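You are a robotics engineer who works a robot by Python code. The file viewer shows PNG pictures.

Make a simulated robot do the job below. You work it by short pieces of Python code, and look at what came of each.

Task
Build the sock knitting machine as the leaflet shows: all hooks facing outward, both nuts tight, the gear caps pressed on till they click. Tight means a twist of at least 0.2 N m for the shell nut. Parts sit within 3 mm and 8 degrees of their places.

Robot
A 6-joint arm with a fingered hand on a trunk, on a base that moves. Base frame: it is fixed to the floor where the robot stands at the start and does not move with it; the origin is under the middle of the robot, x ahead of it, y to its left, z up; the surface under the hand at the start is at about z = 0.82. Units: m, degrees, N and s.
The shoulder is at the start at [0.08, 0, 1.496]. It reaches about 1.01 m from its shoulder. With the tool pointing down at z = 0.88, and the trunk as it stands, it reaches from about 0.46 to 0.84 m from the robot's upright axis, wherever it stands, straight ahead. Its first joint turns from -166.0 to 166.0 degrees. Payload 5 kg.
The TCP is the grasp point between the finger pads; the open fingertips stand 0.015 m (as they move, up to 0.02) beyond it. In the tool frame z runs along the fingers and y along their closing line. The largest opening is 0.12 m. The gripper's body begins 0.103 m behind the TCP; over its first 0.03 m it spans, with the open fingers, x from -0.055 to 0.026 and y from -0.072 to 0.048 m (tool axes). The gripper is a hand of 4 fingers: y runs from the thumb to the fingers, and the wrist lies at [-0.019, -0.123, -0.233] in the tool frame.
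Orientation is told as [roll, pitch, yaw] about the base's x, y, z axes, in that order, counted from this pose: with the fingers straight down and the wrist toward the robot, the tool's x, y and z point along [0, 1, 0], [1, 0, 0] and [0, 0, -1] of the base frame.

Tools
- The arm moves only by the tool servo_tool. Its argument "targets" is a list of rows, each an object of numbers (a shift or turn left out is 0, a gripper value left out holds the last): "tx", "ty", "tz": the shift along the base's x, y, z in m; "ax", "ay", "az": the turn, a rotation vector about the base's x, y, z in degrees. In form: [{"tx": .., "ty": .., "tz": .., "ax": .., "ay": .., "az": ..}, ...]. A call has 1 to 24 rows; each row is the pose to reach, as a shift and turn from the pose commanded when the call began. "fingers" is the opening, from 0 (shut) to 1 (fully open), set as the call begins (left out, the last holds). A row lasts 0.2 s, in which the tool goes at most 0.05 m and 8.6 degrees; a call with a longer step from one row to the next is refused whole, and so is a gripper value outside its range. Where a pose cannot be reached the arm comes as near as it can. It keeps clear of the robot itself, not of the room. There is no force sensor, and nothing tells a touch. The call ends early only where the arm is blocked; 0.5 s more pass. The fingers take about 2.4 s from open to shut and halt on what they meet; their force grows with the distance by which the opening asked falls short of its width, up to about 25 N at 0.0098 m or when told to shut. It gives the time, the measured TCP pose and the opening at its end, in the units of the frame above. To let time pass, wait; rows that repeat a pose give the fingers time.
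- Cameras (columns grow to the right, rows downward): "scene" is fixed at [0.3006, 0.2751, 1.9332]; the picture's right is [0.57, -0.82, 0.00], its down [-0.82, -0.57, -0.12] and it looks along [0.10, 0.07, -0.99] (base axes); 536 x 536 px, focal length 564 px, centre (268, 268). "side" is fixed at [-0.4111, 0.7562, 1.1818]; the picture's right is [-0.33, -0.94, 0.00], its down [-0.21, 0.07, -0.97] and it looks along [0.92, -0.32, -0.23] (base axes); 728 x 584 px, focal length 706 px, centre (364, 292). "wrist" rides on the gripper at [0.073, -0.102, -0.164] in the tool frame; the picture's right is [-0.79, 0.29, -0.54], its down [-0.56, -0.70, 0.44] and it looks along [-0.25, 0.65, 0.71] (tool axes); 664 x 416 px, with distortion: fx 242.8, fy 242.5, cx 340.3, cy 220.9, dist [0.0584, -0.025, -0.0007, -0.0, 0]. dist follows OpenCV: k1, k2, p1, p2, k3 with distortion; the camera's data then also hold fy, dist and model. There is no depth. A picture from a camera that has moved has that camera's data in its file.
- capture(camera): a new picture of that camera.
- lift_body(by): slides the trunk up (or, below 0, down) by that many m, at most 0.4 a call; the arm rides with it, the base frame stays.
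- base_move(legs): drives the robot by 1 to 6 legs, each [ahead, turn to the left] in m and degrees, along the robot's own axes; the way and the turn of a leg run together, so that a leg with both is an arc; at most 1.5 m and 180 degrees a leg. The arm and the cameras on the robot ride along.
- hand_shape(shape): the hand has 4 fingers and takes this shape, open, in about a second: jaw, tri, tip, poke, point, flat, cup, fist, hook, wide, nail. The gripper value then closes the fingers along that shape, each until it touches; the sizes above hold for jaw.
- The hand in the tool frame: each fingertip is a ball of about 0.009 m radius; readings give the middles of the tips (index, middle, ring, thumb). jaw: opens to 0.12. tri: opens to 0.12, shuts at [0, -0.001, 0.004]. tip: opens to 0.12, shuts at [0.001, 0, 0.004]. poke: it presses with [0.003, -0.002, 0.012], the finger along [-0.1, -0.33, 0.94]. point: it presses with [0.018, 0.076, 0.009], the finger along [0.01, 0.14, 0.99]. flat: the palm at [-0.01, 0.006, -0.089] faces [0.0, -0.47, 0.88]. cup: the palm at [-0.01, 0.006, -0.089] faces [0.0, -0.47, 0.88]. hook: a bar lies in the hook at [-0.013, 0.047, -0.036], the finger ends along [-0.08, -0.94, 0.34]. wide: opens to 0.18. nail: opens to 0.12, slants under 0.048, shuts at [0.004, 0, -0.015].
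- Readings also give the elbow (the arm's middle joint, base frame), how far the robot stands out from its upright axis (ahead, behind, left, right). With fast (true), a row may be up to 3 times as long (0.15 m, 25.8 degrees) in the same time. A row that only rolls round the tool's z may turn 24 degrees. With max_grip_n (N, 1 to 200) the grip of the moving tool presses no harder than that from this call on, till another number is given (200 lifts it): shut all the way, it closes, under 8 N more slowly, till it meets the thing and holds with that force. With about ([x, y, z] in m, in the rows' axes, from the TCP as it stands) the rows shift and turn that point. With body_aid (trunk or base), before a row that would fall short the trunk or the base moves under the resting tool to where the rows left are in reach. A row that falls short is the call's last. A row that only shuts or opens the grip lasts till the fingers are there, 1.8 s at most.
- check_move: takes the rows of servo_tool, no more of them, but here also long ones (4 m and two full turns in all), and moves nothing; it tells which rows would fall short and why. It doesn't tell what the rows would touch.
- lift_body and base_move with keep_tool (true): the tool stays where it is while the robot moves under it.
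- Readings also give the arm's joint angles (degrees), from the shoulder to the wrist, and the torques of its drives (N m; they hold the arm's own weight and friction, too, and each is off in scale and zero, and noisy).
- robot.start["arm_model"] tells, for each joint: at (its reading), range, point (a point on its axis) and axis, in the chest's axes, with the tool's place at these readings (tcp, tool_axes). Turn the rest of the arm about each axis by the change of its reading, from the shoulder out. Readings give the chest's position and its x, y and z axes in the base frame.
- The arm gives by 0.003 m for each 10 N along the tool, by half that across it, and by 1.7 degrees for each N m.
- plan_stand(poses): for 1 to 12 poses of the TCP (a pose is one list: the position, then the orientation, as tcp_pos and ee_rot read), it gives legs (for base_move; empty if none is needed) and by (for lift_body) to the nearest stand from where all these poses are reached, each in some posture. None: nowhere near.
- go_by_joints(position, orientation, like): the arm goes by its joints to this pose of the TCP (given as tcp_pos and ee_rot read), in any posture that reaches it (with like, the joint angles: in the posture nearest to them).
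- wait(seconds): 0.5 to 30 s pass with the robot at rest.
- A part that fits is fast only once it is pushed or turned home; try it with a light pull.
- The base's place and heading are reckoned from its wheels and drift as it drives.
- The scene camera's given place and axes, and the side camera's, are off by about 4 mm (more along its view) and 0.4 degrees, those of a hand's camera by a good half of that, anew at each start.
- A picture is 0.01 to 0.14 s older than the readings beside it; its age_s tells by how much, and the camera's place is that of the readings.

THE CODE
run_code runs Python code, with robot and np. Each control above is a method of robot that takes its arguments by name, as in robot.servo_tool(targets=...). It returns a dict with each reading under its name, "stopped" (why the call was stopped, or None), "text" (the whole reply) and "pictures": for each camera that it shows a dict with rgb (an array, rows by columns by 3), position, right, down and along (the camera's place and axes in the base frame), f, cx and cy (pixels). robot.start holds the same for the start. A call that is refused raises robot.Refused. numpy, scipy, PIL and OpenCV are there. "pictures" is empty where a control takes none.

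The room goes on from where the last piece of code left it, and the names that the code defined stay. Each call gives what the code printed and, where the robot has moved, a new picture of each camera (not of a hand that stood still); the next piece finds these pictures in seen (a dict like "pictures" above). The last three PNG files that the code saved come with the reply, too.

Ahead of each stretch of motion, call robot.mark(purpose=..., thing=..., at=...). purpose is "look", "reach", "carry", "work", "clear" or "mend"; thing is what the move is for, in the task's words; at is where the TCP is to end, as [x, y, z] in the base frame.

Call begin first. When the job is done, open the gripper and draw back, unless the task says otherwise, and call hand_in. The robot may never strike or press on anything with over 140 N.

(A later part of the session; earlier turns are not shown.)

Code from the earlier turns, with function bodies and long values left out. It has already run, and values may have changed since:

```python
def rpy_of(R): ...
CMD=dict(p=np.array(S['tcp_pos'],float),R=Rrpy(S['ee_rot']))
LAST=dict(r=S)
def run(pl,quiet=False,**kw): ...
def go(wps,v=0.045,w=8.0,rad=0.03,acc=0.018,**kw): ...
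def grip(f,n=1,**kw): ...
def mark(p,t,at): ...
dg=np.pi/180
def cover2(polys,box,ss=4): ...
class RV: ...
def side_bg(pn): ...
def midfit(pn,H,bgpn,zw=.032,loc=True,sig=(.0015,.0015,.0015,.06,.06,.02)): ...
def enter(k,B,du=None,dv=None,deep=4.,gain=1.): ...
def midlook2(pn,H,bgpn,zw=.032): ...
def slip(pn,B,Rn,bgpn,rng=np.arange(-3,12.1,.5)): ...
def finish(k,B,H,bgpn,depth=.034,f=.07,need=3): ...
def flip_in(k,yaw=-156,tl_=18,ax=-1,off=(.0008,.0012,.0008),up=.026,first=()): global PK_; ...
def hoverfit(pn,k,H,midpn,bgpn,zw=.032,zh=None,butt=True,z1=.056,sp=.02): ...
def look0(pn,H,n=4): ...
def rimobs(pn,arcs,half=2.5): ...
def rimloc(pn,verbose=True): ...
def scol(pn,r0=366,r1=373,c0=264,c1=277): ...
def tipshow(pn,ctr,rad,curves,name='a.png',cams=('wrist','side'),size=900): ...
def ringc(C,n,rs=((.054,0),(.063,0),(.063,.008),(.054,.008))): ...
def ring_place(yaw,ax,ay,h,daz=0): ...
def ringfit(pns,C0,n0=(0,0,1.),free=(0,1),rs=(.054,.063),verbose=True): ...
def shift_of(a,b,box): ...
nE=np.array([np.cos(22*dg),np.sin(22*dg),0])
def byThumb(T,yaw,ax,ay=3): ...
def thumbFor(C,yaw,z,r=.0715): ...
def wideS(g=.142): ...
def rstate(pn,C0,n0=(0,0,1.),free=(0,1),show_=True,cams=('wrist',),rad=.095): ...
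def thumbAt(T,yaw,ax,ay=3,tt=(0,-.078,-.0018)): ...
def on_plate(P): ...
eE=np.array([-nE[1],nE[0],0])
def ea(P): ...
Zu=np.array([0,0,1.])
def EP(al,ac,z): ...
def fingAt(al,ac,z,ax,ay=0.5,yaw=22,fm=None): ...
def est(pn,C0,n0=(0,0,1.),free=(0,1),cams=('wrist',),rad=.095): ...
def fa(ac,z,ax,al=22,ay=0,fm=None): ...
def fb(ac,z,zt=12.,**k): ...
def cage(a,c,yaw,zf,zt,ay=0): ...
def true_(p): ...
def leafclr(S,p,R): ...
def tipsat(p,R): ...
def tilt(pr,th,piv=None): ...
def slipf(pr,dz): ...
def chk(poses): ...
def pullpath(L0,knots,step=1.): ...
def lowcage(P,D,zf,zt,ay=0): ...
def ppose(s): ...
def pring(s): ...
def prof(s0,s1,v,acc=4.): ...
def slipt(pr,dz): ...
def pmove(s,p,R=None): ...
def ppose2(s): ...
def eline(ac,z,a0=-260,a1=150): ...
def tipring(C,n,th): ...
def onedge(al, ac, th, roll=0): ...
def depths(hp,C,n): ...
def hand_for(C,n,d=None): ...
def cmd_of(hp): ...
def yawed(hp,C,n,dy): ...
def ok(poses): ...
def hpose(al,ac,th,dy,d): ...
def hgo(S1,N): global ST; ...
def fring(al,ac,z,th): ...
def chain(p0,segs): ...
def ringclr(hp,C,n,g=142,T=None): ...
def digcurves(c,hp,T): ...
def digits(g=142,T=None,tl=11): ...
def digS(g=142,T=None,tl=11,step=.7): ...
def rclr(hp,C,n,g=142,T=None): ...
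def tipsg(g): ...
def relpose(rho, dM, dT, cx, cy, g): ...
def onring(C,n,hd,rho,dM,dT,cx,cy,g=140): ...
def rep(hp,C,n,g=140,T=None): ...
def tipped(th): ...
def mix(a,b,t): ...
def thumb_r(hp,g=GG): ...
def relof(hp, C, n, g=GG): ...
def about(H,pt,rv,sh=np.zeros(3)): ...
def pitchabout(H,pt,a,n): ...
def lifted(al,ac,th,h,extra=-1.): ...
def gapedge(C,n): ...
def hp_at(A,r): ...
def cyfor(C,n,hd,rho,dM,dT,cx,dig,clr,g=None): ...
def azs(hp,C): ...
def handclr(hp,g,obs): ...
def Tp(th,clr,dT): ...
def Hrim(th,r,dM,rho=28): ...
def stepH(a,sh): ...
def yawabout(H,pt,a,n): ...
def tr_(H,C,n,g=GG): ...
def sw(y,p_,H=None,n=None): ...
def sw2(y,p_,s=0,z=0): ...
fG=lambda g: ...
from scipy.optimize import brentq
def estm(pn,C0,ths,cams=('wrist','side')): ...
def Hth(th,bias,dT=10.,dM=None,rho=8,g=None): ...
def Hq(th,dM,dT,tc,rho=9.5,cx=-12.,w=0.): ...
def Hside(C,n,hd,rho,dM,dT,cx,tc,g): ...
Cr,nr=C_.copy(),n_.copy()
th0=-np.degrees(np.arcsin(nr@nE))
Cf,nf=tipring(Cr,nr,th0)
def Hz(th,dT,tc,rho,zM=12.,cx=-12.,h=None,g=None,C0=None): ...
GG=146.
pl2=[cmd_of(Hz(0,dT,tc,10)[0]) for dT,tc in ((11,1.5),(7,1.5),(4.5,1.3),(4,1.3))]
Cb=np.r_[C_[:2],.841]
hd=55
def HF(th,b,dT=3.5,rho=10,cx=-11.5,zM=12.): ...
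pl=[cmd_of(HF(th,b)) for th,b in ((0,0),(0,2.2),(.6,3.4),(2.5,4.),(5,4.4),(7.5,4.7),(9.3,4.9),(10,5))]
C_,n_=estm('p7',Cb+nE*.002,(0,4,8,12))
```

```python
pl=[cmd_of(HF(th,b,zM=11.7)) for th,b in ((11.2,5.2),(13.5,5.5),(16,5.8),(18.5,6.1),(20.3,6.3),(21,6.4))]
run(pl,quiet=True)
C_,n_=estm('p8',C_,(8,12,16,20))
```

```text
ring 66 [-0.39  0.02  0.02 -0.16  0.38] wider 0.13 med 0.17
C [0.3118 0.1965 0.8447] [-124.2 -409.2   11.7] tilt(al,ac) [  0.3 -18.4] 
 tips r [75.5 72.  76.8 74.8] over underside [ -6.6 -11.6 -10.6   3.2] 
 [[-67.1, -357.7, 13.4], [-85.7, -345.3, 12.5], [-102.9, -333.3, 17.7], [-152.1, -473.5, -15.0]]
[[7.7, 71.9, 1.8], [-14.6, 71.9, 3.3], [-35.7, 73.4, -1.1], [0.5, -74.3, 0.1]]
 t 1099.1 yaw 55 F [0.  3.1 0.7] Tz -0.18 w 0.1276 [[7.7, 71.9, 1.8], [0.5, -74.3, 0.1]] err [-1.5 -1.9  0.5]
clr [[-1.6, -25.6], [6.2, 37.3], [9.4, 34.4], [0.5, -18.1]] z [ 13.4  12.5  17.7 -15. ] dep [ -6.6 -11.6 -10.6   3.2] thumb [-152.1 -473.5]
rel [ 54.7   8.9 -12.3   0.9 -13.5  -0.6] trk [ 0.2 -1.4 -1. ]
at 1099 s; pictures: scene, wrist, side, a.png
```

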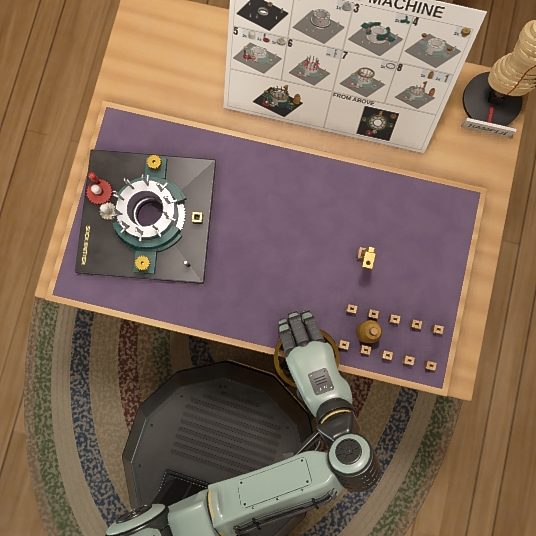

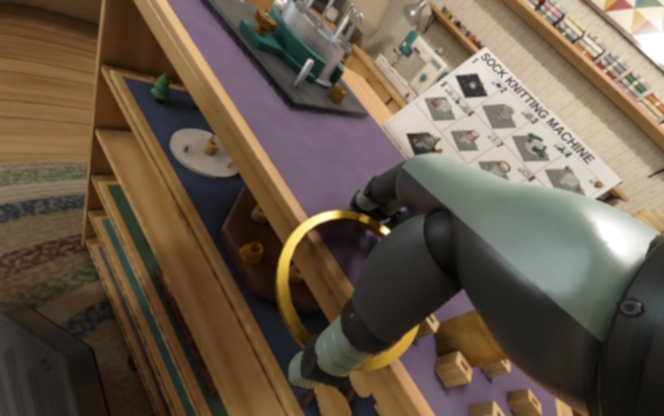

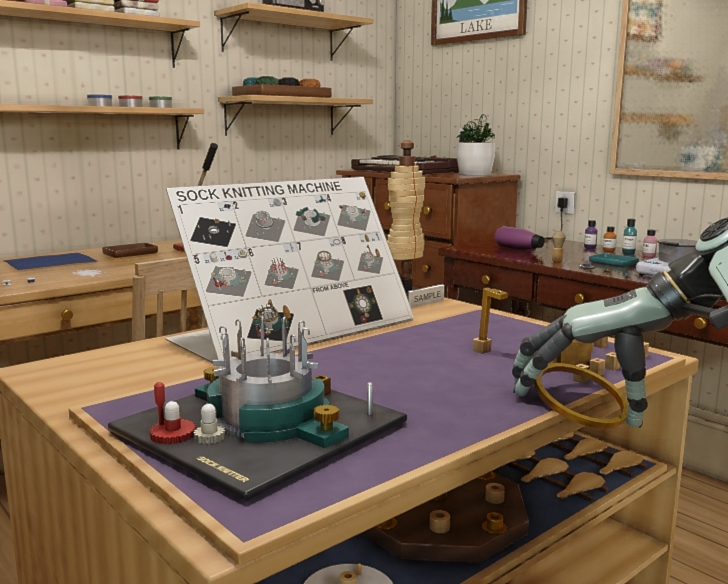

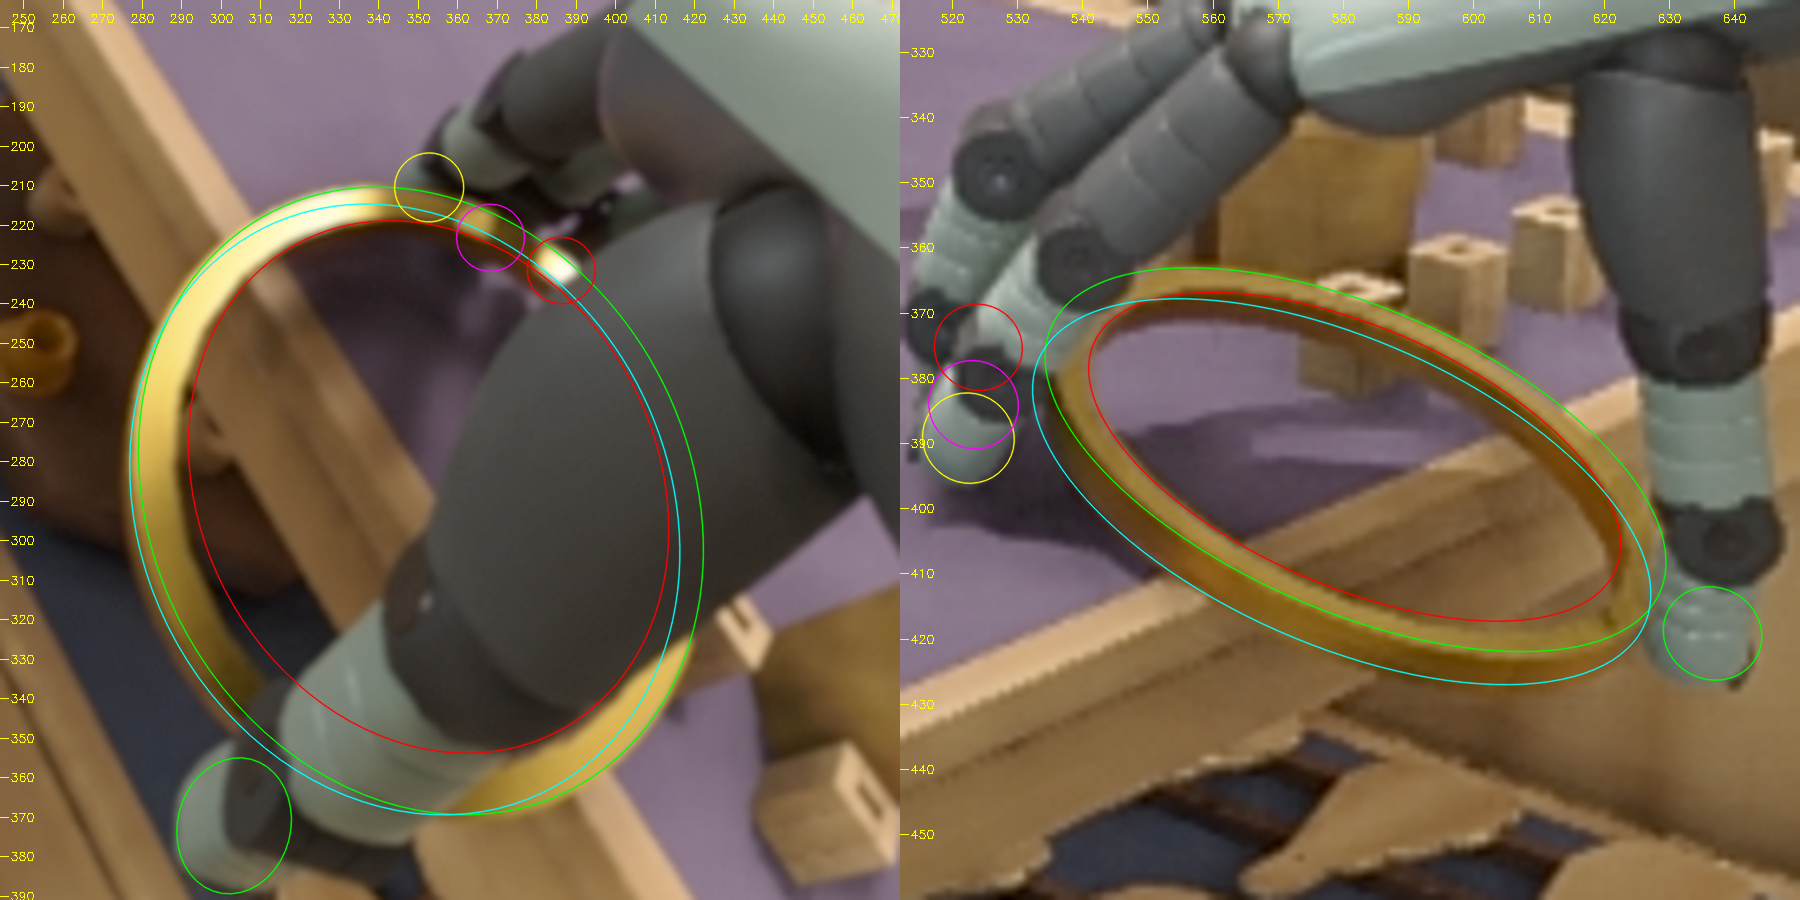

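```python
Cr,nr=C_.copy(),n_.copy()
grip(.62,3,max_grip_n=5,quiet=True)
C_,n_=estm('p9',Cr,(14,18,22))
```

```text
ring 54 [-0.35  0.08 -0.03  0.09 -0.19] wider -0.28 med 0.2
C [0.3102 0.1976 0.8446] [-122.6 -410.4   11.6] tilt(al,ac) [  0.3 -19.8] 
 tips r [71.6 66.9 69.3 71.7] over underside [ -9.4 -13.9 -13.3   3.9] 
 [[-68.6, -360.3, 11.2], [-87.2, -349.6, 10.5], [-107.5, -339.6, 14.9], [-150.3, -471.1, -15.1]]
[[7.7, 68.2, 3.6], [-13.7, 66.8, 4.6], [-36.3, 65.0, 0.3], [0.4, -71.7, 1.2]]
 t 1100.3 yaw 55 F [0.4 1.5 1. ] Tz -0.23 w 0.1227 [[7.7, 68.2, 3.6], [0.4, -71.7, 1.2]] err [-1.3 -1.5  0.2]
clr [[-5.9, -22.4], [3.6, 37.8], [5.0, 35.2], [-2.5, -19.6]] z [ 11.2  10.5  14.9 -15.1] dep [ -9.4 -13.9 -13.3   3.9] thumb [-150.3 -471.1]
rel [ 54.7   9.7 -13.9   2.8 -11.9  -0.9] trk [ 0.4 -1.1 -1.4]
at 1100 s; pictures: scene, wrist, side, a.png
```

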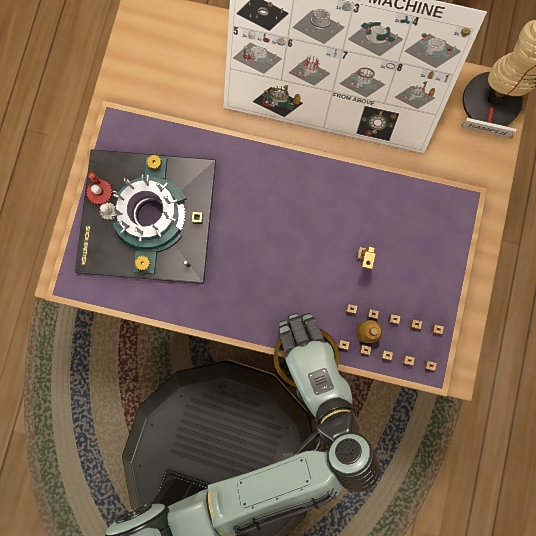

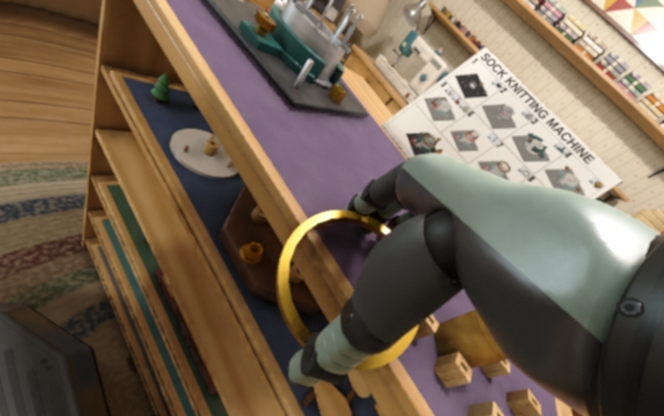

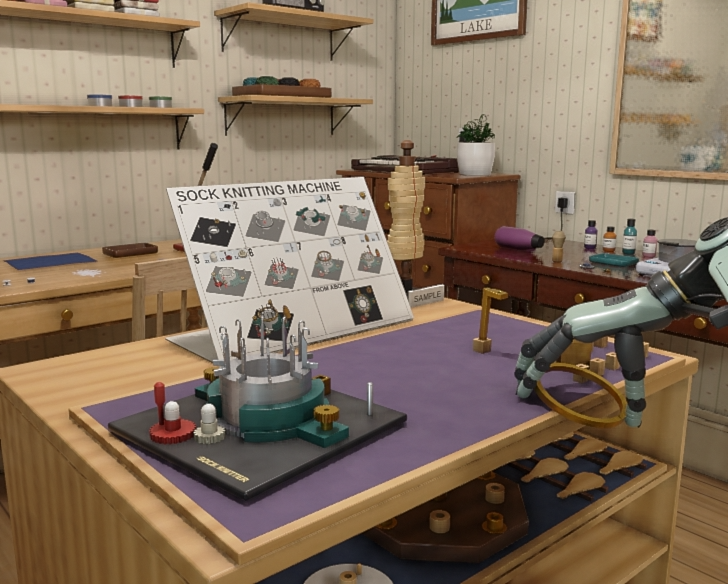

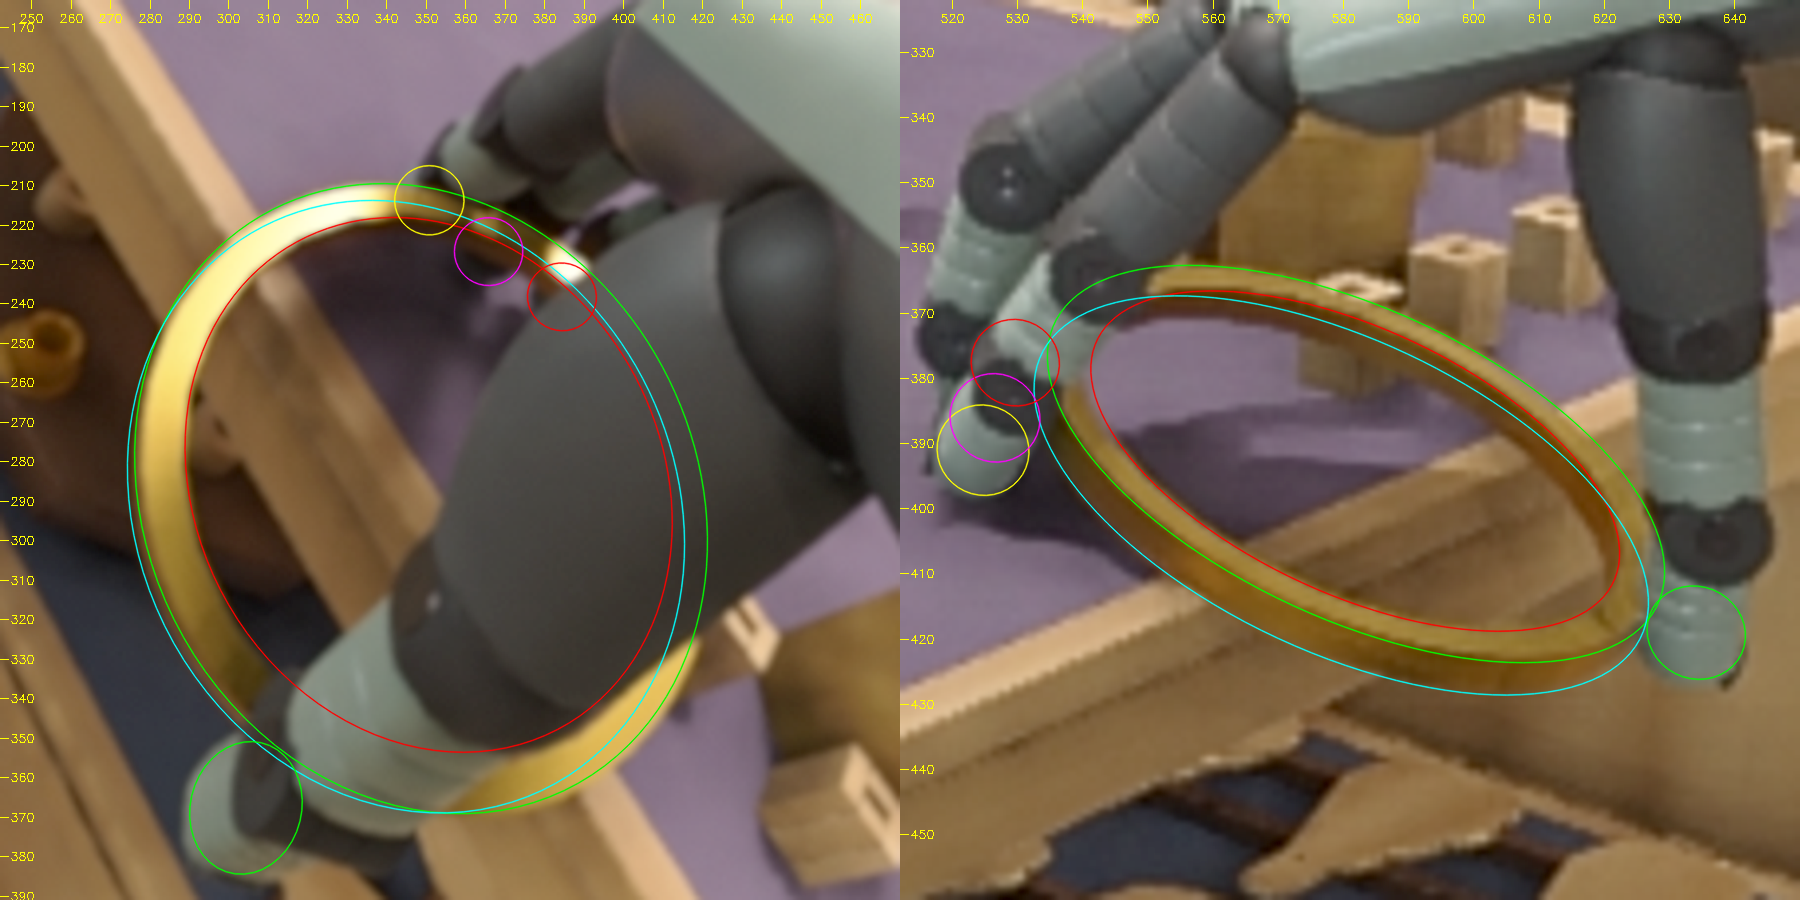

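```python
Cr,nr=C_.copy(),n_.copy();u=np.cross(eE,nr);u*=np.sign(u@nE);print(u@nE,u[2])
sh=eE*.019+u*.024
mark('mend','brass ring',CMD['p']+sh)
go([(CMD['p']+sh,None)],v=.008,acc=.004,quiet=True)
C_,n_=estm('q0',Cr+sh,(12,16,20))
```

```text
0.9382606456350804 0.34589749921846896
ring 81 [ 2.25  1.27 -0.47  0.1  -0.02] wider -0.29 med 0.15
C [0.3317 0.2261 0.8408] [-104.1 -379.8    7.8] tilt(al,ac) [-0.2 -0.6] 
 tips r [65.9 64.6 64.1 73.3] over underside [18.5 19.5 22.5 -5.7] 
 [[-51.7, -340.2, 18.9], [-68.7, -325.9, 20.0], [-89.3, -317.6, 23.0], [-132.0, -447.4, -6.7]]
[[7.7, 66.0, 3.5], [-14.4, 68.7, 3.6], [-36.3, 65.0, 0.3], [-0.4, -70.2, 1.1]]
 t 1101.8 yaw 55 F [0.  1.7 0.9] Tz -0.17 w 0.12 [[7.7, 66.0, 3.5], [-0.4, -70.2, 1.1]] err [-2.2 -2.4  0.8]
clr [[2.7, -72.7], [3.3, -80.0], [6.3, -84.1], [0.8, -1.5]] z [18.9 20.  23.  -6.7] dep [18.5 19.5 22.5 -5.7] thumb [-132.  -447.4]
rel [ 55.4  -1.5  19.9  -7.5 -14.4   3.4] trk [ 0.  -2.1 -1.2]
at 1102 s; pictures: scene, wrist, side, a.png
```

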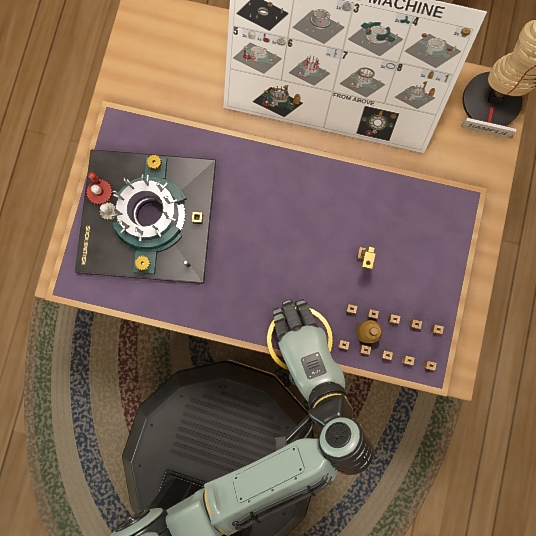

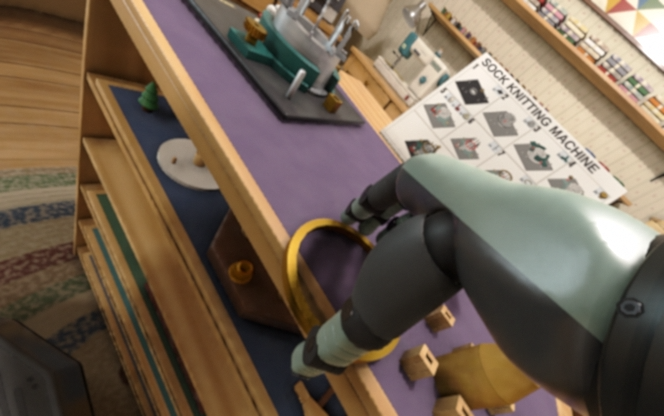

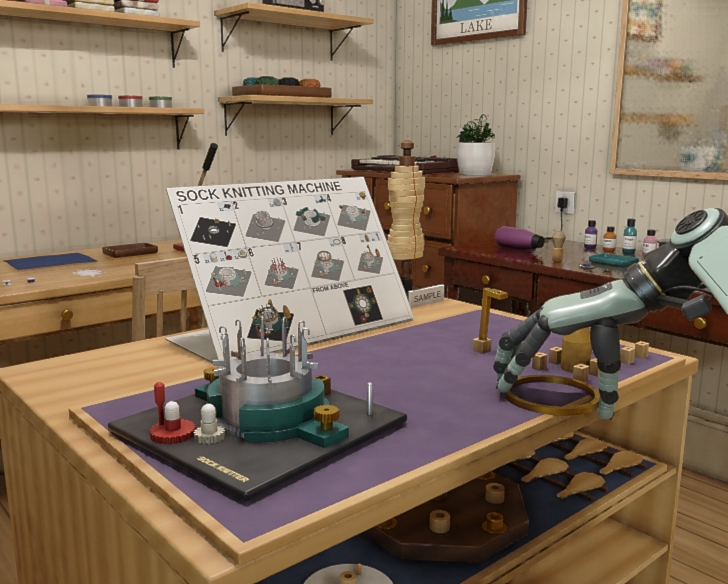

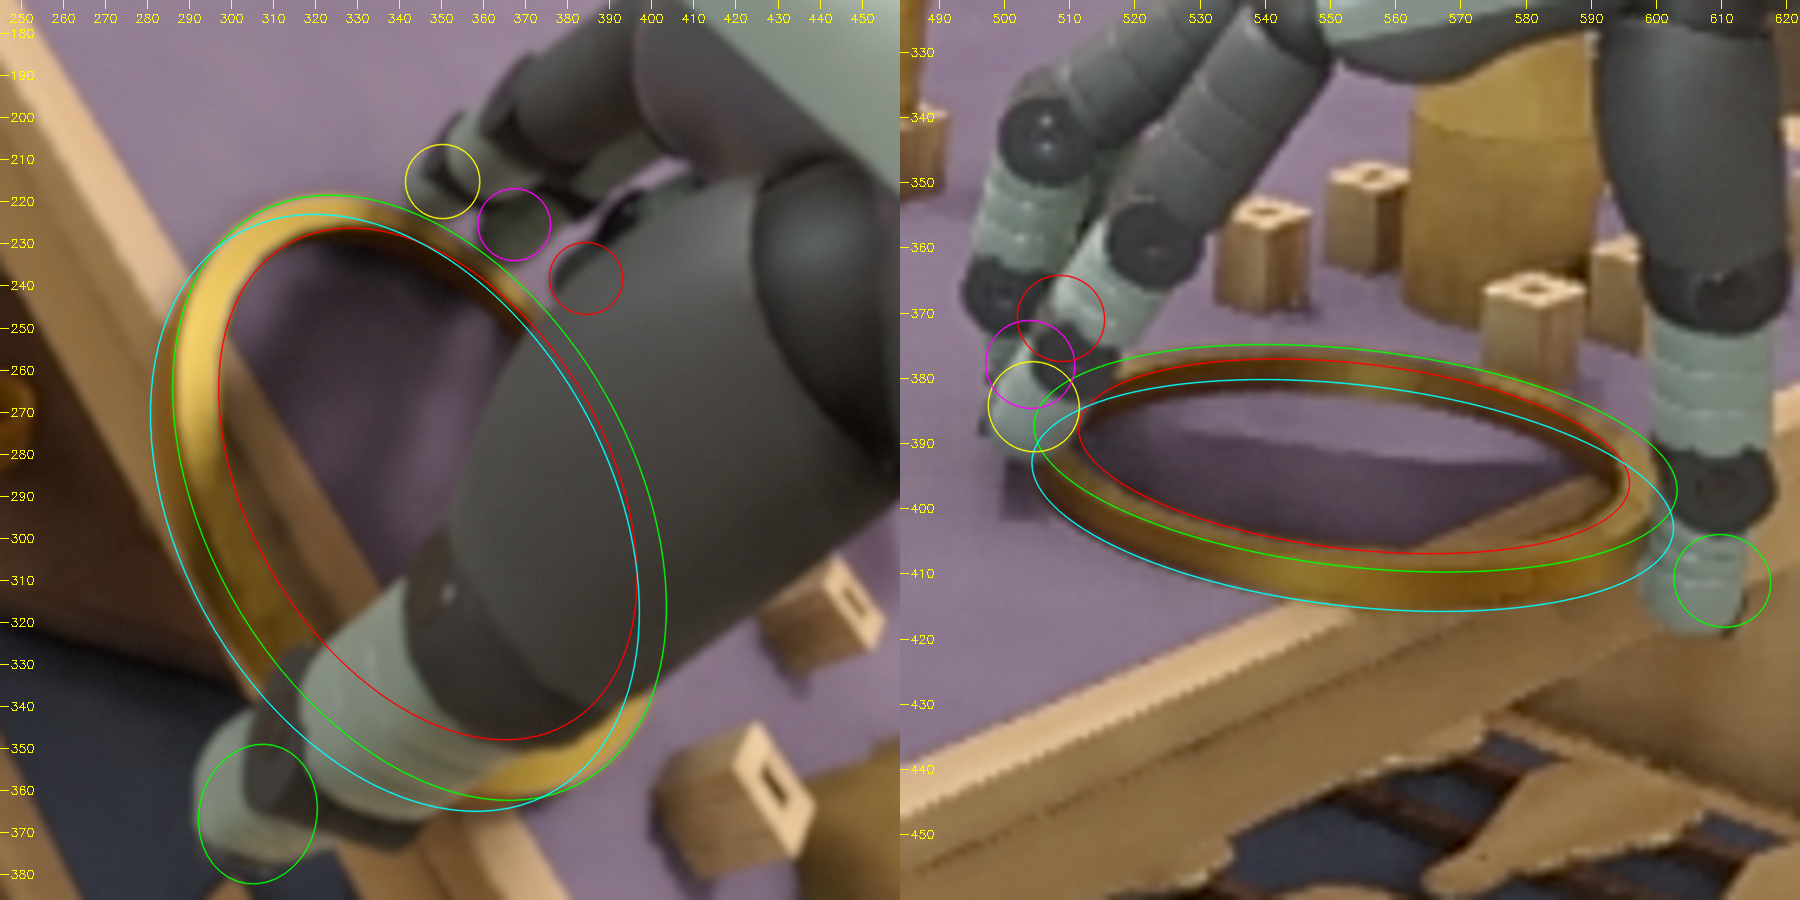

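```python
Cb=np.r_[C_[:2],.841];Tn=np.array(LAST['r']['fingertips'])
Hn=(true_(CMD['p']),CMD['R'].copy());GG=148.;x0=relof(Hn,Cb,Zu,GG);print(np.round(x0,1));rep(Hn,Cb,Zu,GG)
def Hfin(C,n,hd,rho,dM,dT,cx,fc,g):
    f=lambda cy:rclr(onring(C,n,hd,rho,dM,dT,cx,cy,g),C,n,g)[:3,0].min()-fc
    cy=brentq(f,-12,7);return onring(C,n,hd,rho,dM,dT,cx,cy,g),cy
hd=47;x1=np.array([hd,12,8.2,1,-20.])
pl=[]
for t,fc in ((.08,6.5),(.28,5),(.55,3.5),(.8,2),(.95,1.3),(1,1)):
    x=x0[:5]+(x1-x0[:5])*t;H,cy=Hfin(Cb,Zu,*x,fc,GG);pl.append(cmd_of(H));print(round(cy,1),end=' ');rep(H,Cb,Zu,GG)
print(ok(pl))
for rho in (0,5,10,15):
  for cx in (-12,-16,-20):
    o=[]
    for dM,dT in ((-5,-8),(-8,-10),(-12,-12)):
        c=rclr(onring(Cb,Zu,hd,rho,dM,dT,cx,0,140),Cb,Zu,140);o.append(np.round(c[:,0],1).tolist())
    print(rho,cx,o)
```

```text
[ 55.7  -1.5  20.2  -9.8 -14.4   1. ]
clr [[9.5, -43.9], [7.1, -52.2], [12.1, -54.8], [1.9, 0.0]] z [20.3 20.2 24.7 -9.8] dep [20.3 20.2 24.7 -9.8] thumb [-132.7 -448.3]
1.1 clr [[9.3, -42.1], [6.5, -49.5], [11.1, -52.2], [2.0, -0.0]] z [19.8 19.3 23.3 -8.9] dep [19.8 19.3 23.3 -8.9] thumb [-131.5 -449.1]
1.2 clr [[8.8, -37.6], [5.0, -41.7], [8.7, -44.5], [2.3, -2.8]] z [18.4 16.8 19.9 -6.8] dep [18.4 16.8 19.9 -6.8] thumb [-128.6 -451. ]
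1.2 clr [[8.4, -30.9], [3.5, -28.4], [6.1, -30.5], [2.6, -6.1]] z [16.6 13.6 15.3 -3.9] dep [16.6 13.6 15.3 -3.9] thumb [-124.5 -453.2]
1.9 clr [[7.5, -30.7], [2.0, -14.6], [3.7, -14.4], [3.8, -7.7]] z [14.9 10.6 11.  -1.2] dep [14.9 10.6 11.  -1.2] thumb [-120.8 -455.6]
2.4 clr [[6.9, -30.2], [1.3, -4.8], [2.7, -2.1], [4.7, -10.6]] z [13.8  8.8  8.4  0.5] dep [13.8  8.8  8.4  0.5] thumb [-118.6 -457. ]
2.7 clr [[6.6, -29.3], [1.0, -1.2], [2.4, -0.0], [5.1, -9.7]] z [13.5  8.2  7.5  1. ] dep [13.5  8.2  7.5  1. ] thumb [-117.8 -457.6]
every row is in reach
0 -12 [[-3.9, 0.7, 3.2, -4.4], [-5.0, 2.3, 3.8, -4.9], [-6.5, 4.4, 5.6, -5.7]]
0 -16 [[-2.7, 0.7, 2.0, -3.6], [-3.8, 2.2, 2.7, -4.1], [-5.3, 4.3, 4.5, -4.9]]
0 -20 [[-1.3, 0.9, 1.0, -2.6], [-2.5, 2.4, 1.8, -3.0], [-3.9, 4.5, 3.7, -3.9]]
5 -12 [[-3.5, 0.8, 3.6, -4.5], [-4.6, 2.3, 4.6, -5.0], [-6.3, 4.4, 6.6, -5.8]]
5 -16 [[-2.3, 0.8, 2.4, -3.8], [-3.5, 2.3, 3.6, -4.3], [-5.2, 4.3, 5.5, -5.1]]
5 -20 [[-1.0, 1.0, 1.4, -2.9], [-2.2, 2.5, 2.7, -3.3], [-3.9, 4.5, 4.7, -4.2]]
10 -12 [[-3.0, 0.8, 4.2, -4.7], [-4.3, 2.3, 5.6, -5.1], [-5.9, 4.4, 7.5, -5.9]]
10 -16 [[-2.0, 0.9, 3.1, -4.0], [-3.2, 2.3, 4.5, -4.5], [-4.9, 4.4, 6.5, -5.3]]
10 -20 [[-0.7, 1.1, 2.2, -3.1], [-2.0, 2.5, 3.7, -3.7], [-3.7, 4.6, 5.7, -4.5]]
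15 -12 [[-2.5, 0.9, 5.1, -4.8], [-3.9, 2.4, 6.5, -5.3], [-5.6, 4.5, 8.6, -6.1]]
15 -16 [[-1.5, 1.0, 4.1, -4.2], [-2.9, 2.4, 5.6, -4.8], [-4.6, 4.5, 7.6, -5.6]]
15 -20 [[-0.3, 1.2, 3.2, -3.4], [-1.7, 2.6, 4.7, -4.0], [-3.5, 4.6, 6.8, -4.9]]
at 1102 s; pictures: scene, wrist, side
```

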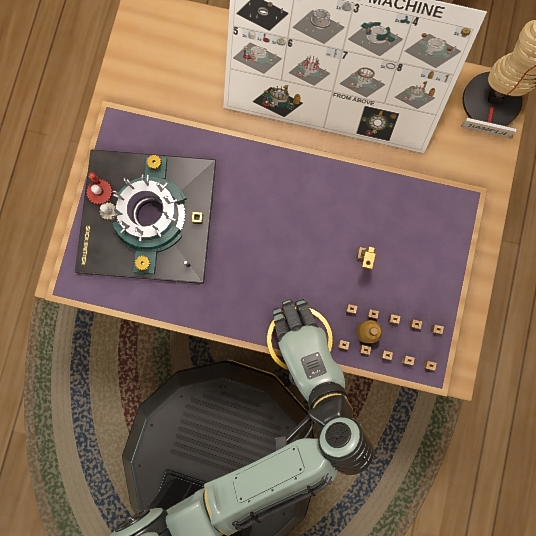

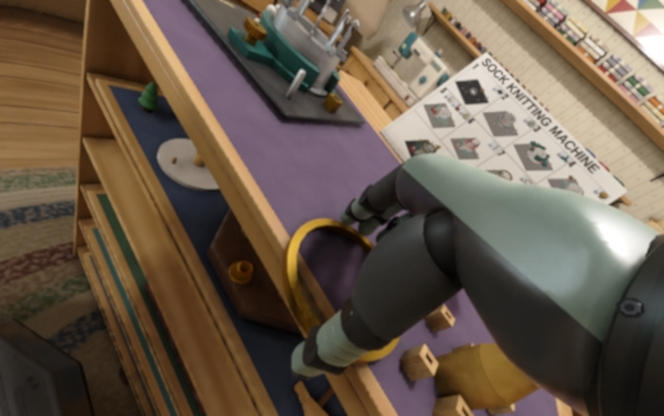

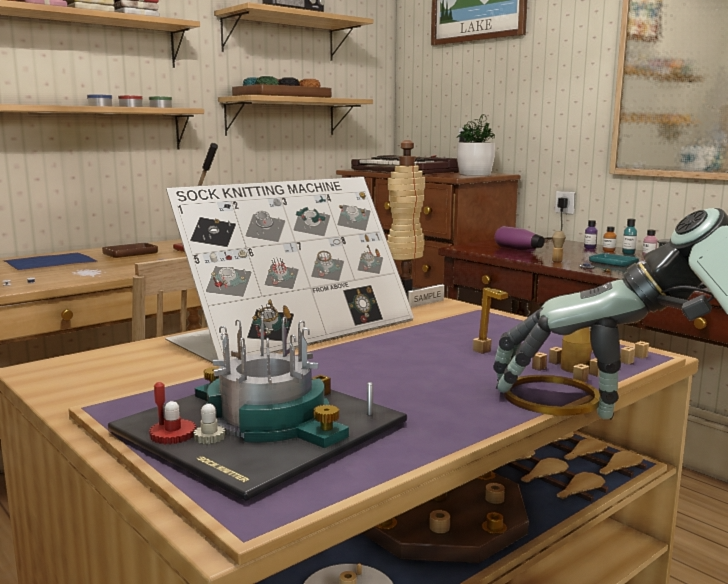

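```python
x1=np.array([hd,10.5,8.4,1,-20.]);pl=[]
for t,fc in ((.02,6.9),(.1,6.3),(.3,5),(.55,3.5),(.8,2.3),(.95,1.6),(1,1.3)):
    x=x0[:5]+(x1-x0[:5])*t;H,cy=Hfin(Cb,Zu,*x,fc,GG);pl.append(cmd_of(H))
dv=-nE*np.cos(12*dg)-eE*np.sin(12*dg);Hs=pl[-1]
pl+=[(Hs[0]+dv*s*1e-3,Hs[1]) for s in (2,6,11,16,21,25,27.5,28.5)]
print(ok(pl));mark('mend','brass ring',pl[-1][0])
run(pl,quiet=True,fingers=fG(GG),max_grip_n=8)
C_,n_=estm('q1',Cb+dv*.025,(0,))
```

```text
every row is in reach
ring 78 [ 0.13 -0.25 -0.06  0.07 -0.06] wider -0.32 med 0.13
C [0.3143 0.208  0.8406] [-114.5 -402.6    7.6] tilt(al,ac) [ 0.2 -0.2] 
 tips r [73.9 69.8 70.2 83. ] over underside [13.3  9.7 10.2  3.2] 
 [[-57.7, -355.2, 12.9], [-75.3, -344.8, 9.3], [-95.3, -335.2, 9.9], [-123.4, -485.1, 2.6]]
[[6.6, 71.4, 2.4], [-14.1, 73.3, 2.4], [-35.8, 73.9, -2.2], [0.7, -74.4, 0.5]]
 t 1105.3 yaw 46 F [ 0.1 -1.9 -0.5] Tz -0.10 w 0.1279 [[6.6, 71.4, 2.4], [0.7, -74.4, 0.5]] err [-1.2 -1.5  1.4]
clr [[4.2, -28.4], [-0.9, -12.9], [-0.4, -16.3], [9.3, -10.2]] z [12.9  9.3  9.9  2.6] dep [13.3  9.7 10.2  3.2] thumb [-123.4 -485.1]
rel [ 46.4  10.7   8.1   1.3 -25.1   4.7] trk [-1.   0.7  0.3]
at 1105 s; pictures: scene, wrist, side, a.png
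```

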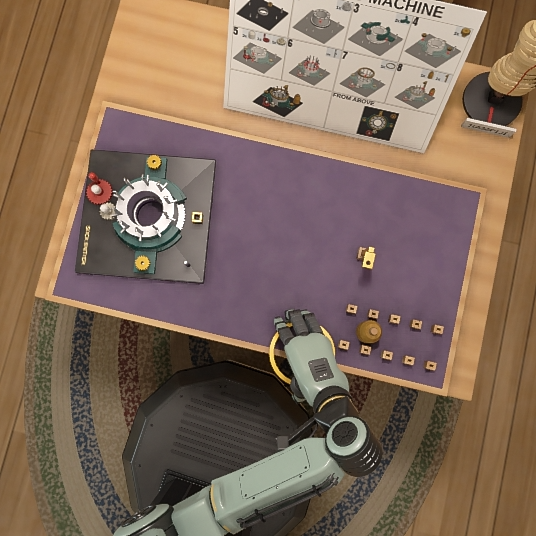

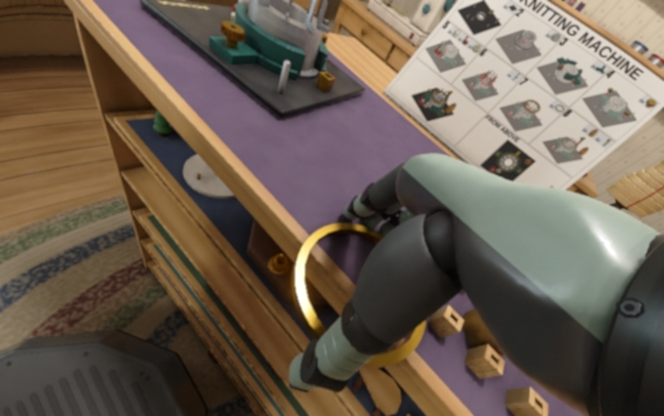

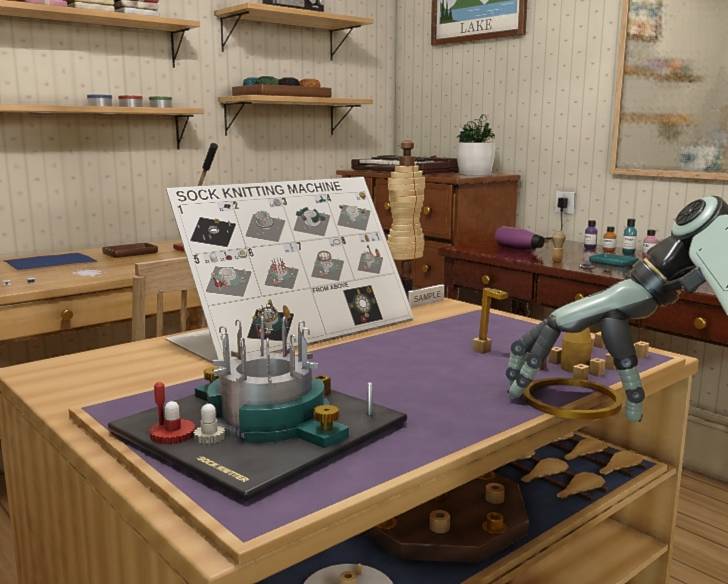

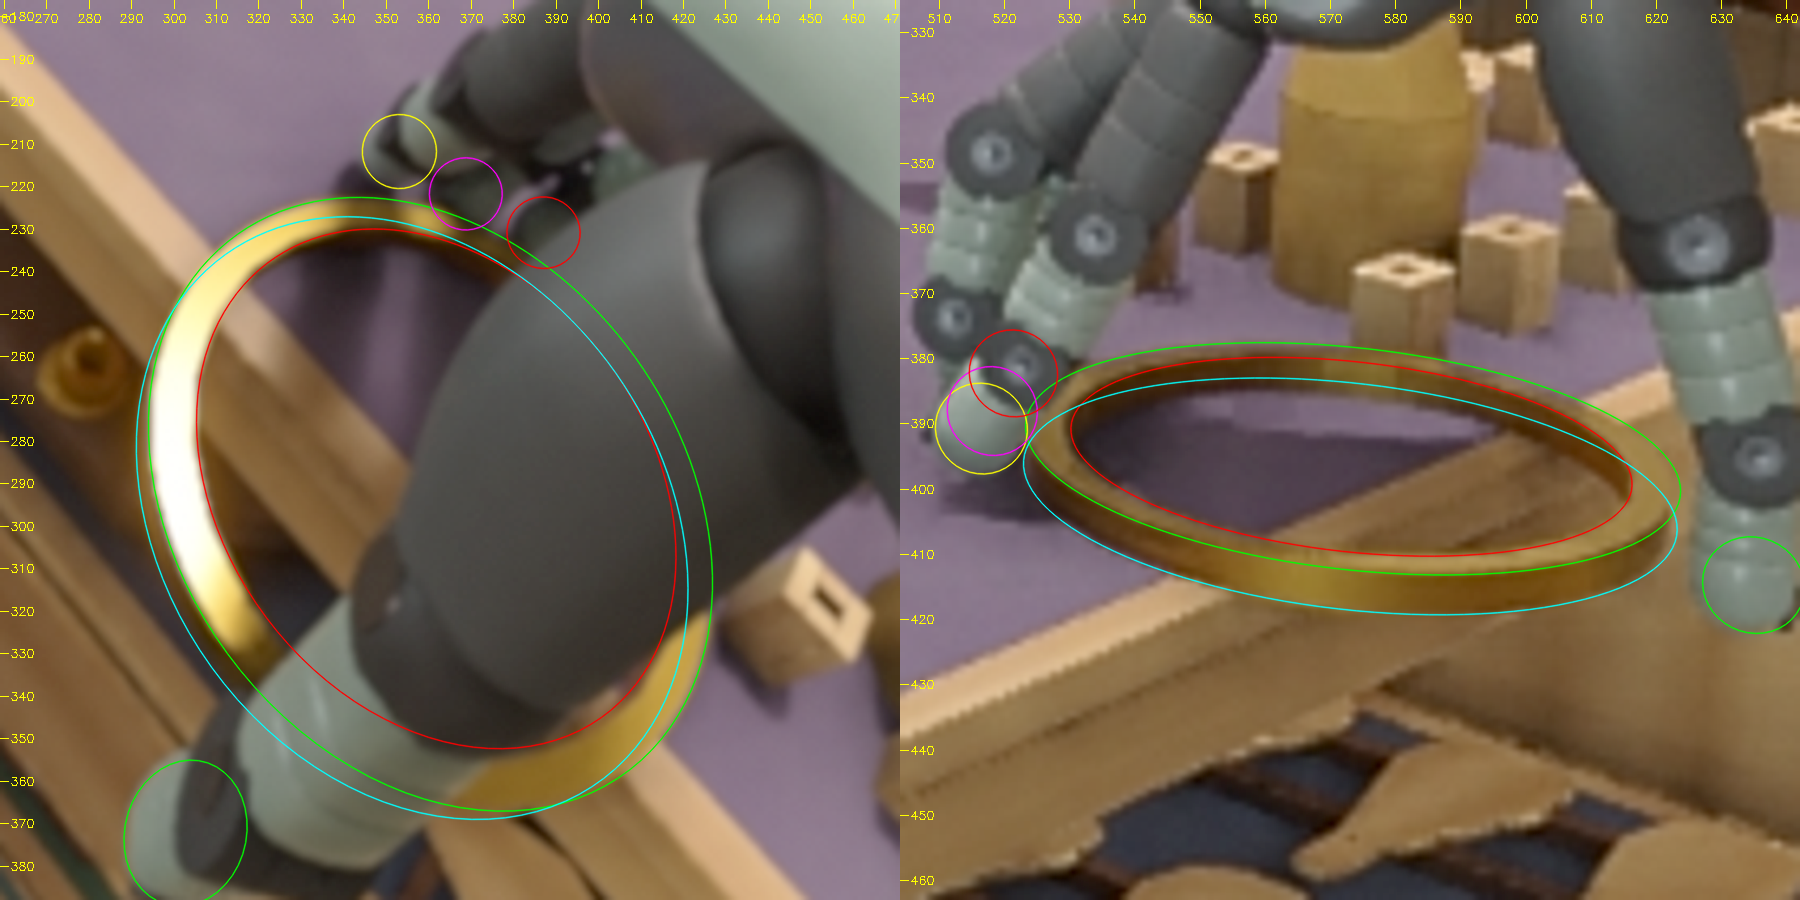

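```python
dv=-nE*np.cos(4*dg)-eE*np.sin(4*dg);Hs=(CMD['p'].copy(),CMD['R'].copy())
run([(Hs[0]+dv*s*1e-3,Hs[1]) for s in (1.5,4,6.5,7.8,8.2)],quiet=True)
C_,n_=estm('q2',C_+dv*.008,(0,))
```

```text
ring 63 [ 0.09  0.   -0.03 -0.05  0.05] wider -0.4 med 0.09
C [0.3082 0.2041 0.8409] [-115.8 -409.8    7.9] tilt(al,ac) [ 0.3 -0.1] 
 tips r [73.9 69.4 69.  84.9] over underside [12.5  9.   9.2  2. ] 
 [[-57.3, -364.6, 12.1], [-74.5, -354.1, 8.7], [-95.2, -344.0, 9.0], [-123.4, -494.3, 1.8]]
[[6.6, 71.4, 2.4], [-13.7, 73.6, 2.3], [-36.3, 74.2, -2.1], [0.7, -74.4, 0.5]]
 t 1106.9 yaw 47 F [-1.2 -0.4  1.6] Tz -0.15 w 0.128 [[6.6, 71.4, 2.4], [0.7, -74.4, 0.5]] err [-0.4 -1.5  0.7]
clr [[3.8, -28.4], [-1.4, -8.4], [-1.8, -10.3], [11.0, -11.8]] z [12.1  8.7  9.   1.8] dep [12.5  9.   9.2  2. ] thumb [-123.4 -494.3]
rel [ 46.5  10.8   7.3   0.2 -27.5   5.9] trk [ 0.1 -0.1  1.3]
at 1107 s; pictures: scene, wrist, side, a.png
```

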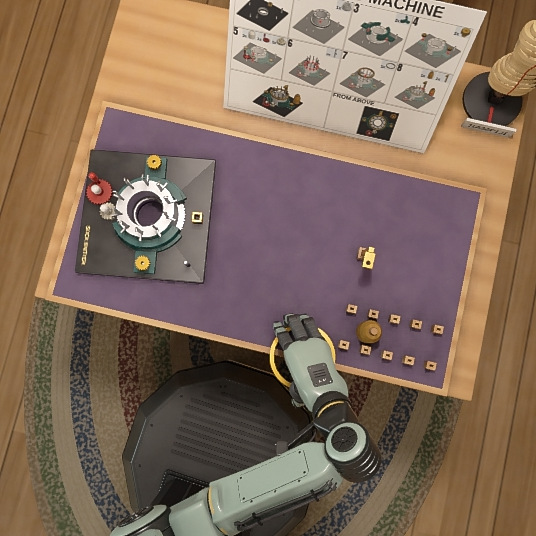

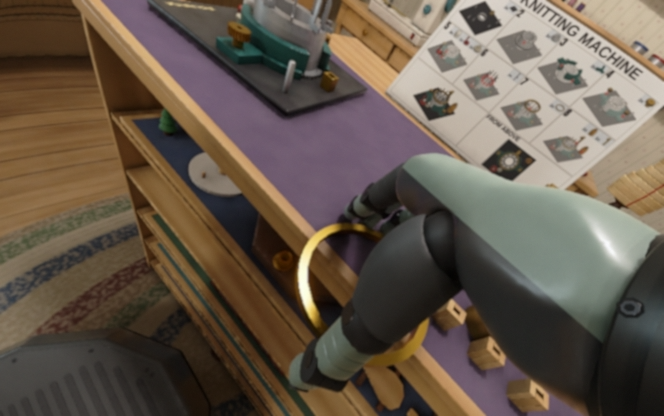

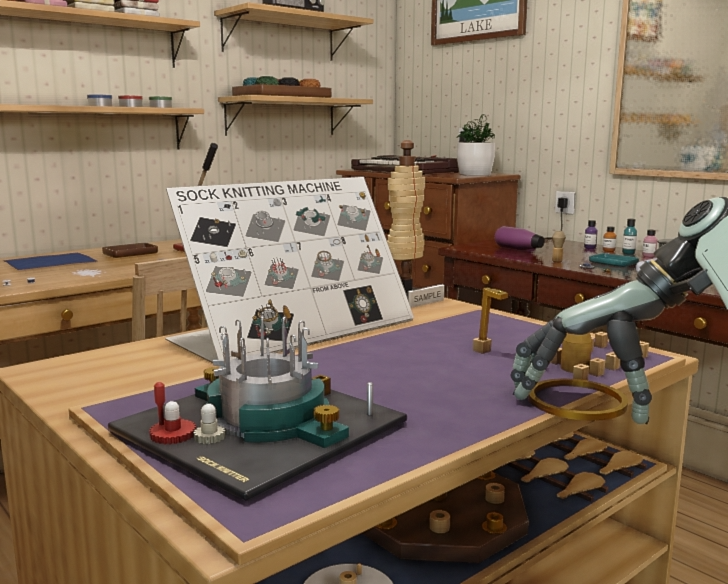

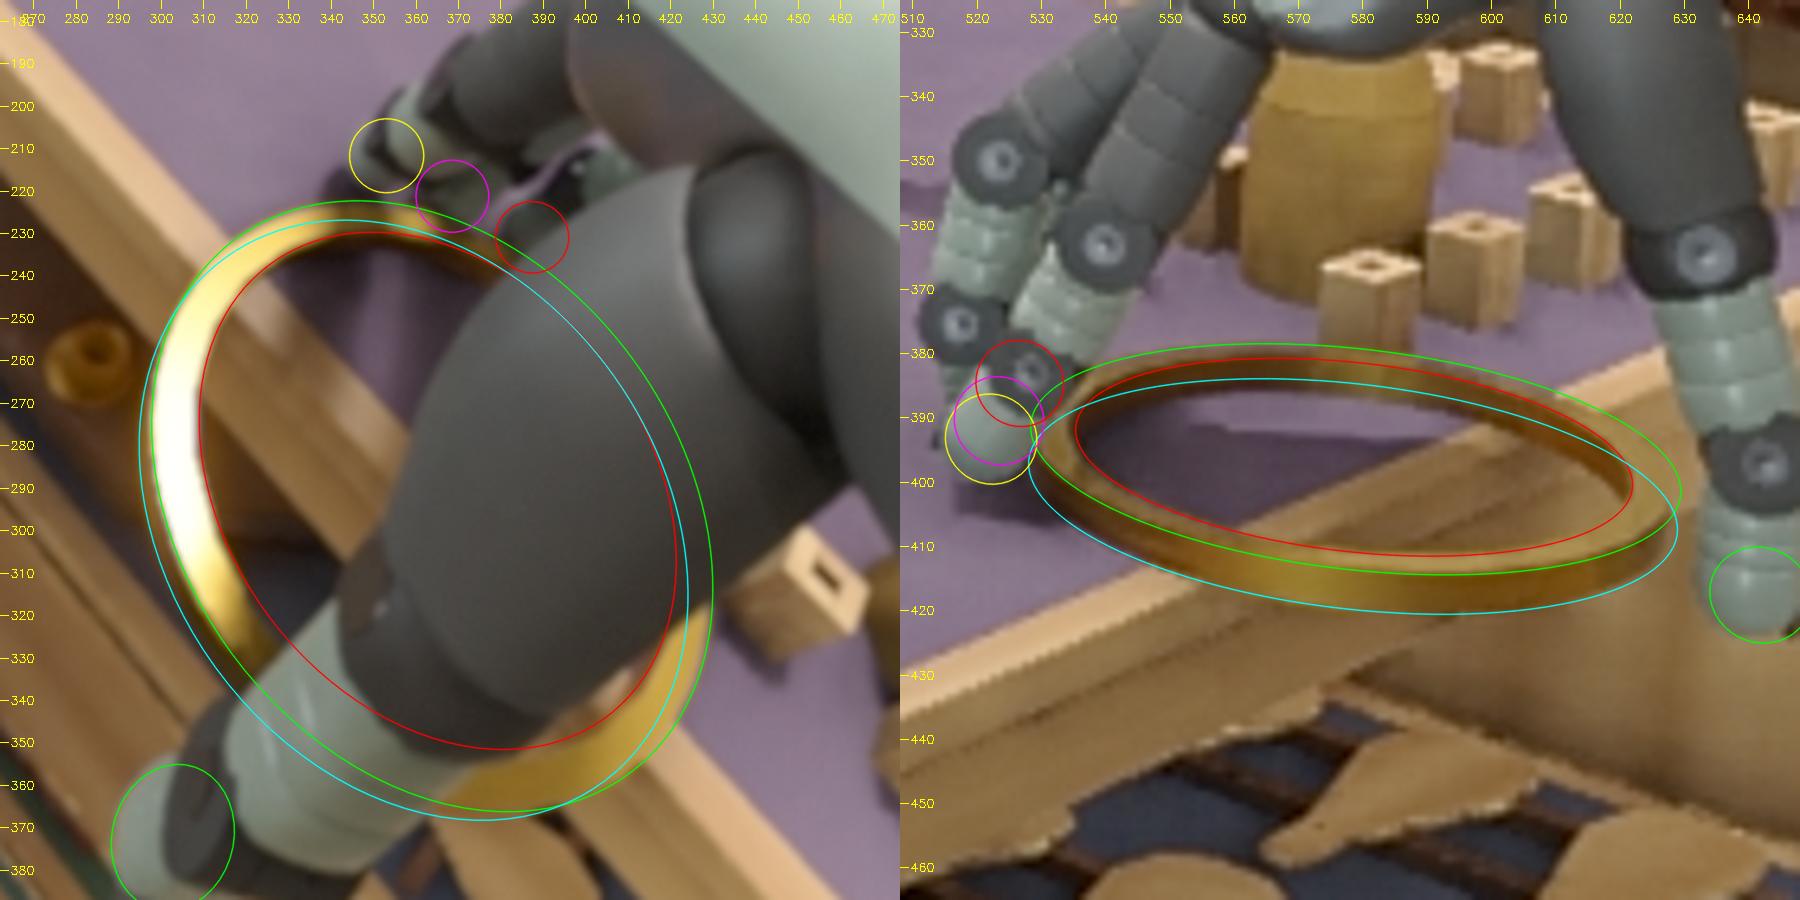

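```python
Cb=np.r_[C_[:2],.841];GG=144.;hd=50;CX=-16.5
Hn=(true_(CMD['p']),CMD['R'].copy());x0=relof(Hn,Cb,Zu,GG)
Ha=HF(0,-2,dT=1.,rho=8,cx=CX,zM=11.7)
H1=(Hn[0]+Hn[1][:,1]*.003+Zu*.001,Hn[1])
rep(H1,Cb,Zu,148);rep(mix(H1,Ha,.5),Cb,Zu,GG);rep(Ha,Cb,Zu,GG)
run([cmd_of(H1),cmd_of(mix(H1,Ha,.35))],quiet=True)
pl=[cmd_of(mix(H1,Ha,t)) for t in (.7,.95)]+[cmd_of(HF(th,b,dT=1.,rho=8-th*.1,cx=CX,zM=11.7)) for th,b in ((0,0),(0,2.),(.6,3.2),(2.5,3.9),(5,4.3),(7.5,4.6),(9.3,4.8),(10,4.9))]
print(ok(pl))
run(pl,quiet=True,fingers=fG(GG))
C_,n_=estm('q3',Cb+nE*.002,(0,4,8,12))
```

```text
clr [[9.7, -29.3], [2.1, -9.0], [1.3, -9.4], [7.4, -10.4]] z [14.4  9.6  9.6  2.2] dep [14.4  9.6  9.6  2.2] thumb [-123.  -490.6]
clr [[7.1, -29.0], [0.5, -17.2], [1.4, -18.1], [3.0, -8.6]] z [14.9 10.6 11.   1.7] dep [14.9 10.6 11.   1.7] thumb [-128.6 -485.3]
clr [[6.2, -31.0], [1.1, -23.3], [3.6, -22.6], [0.9, -6.8]] z [15.5 11.7 12.6  1. ] dep [15.5 11.7 12.6  1. ] thumb [-135.  -481.7]
every row is in reach
ring 84 [ 0.03  0.15 -0.03 -0.09  0.02] wider -0.35 med 0.11
C [0.3099 0.2061 0.8411] [-114.6 -407.5    8.1] tilt(al,ac) [ 0.3 -0.2] 
 tips r [75.8 72.4 74.1 72.7] over underside [12.3 11.5 14.9 -8.3] 
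 [[-58.1, -356.9, 12.4], [-77.6, -345.2, 11.7], [-96.8, -335.5, 15.3], [-131.1, -478.2, -8.3]]
[[8.0, 70.3, 3.4], [-14.7, 71.3, 3.4], [-36.1, 71.3, -1.0], [1.1, -72.6, 1.2]]
 t 1110.0 yaw 50 F [-0.7  2.   1. ] Tz -0.08 w 0.1239 [[8.0, 70.3, 3.4], [1.1, -72.6, 1.2]] err [-1.1 -1.4  0.4]
clr [[5.2, -29.6], [2.1, -19.6], [5.1, -31.1], [-0.7, -3.2]] z [12.4 11.7 15.3 -8.3] dep [12.3 11.5 14.9 -8.3] thumb [-131.1 -478.2]
rel [ 50.2   2.5  11.   -9.3 -17.8  -1.3] trk [ 0.9 -1.1 -0.1]
at 1110 s; pictures: scene, wrist, side, a.png
```

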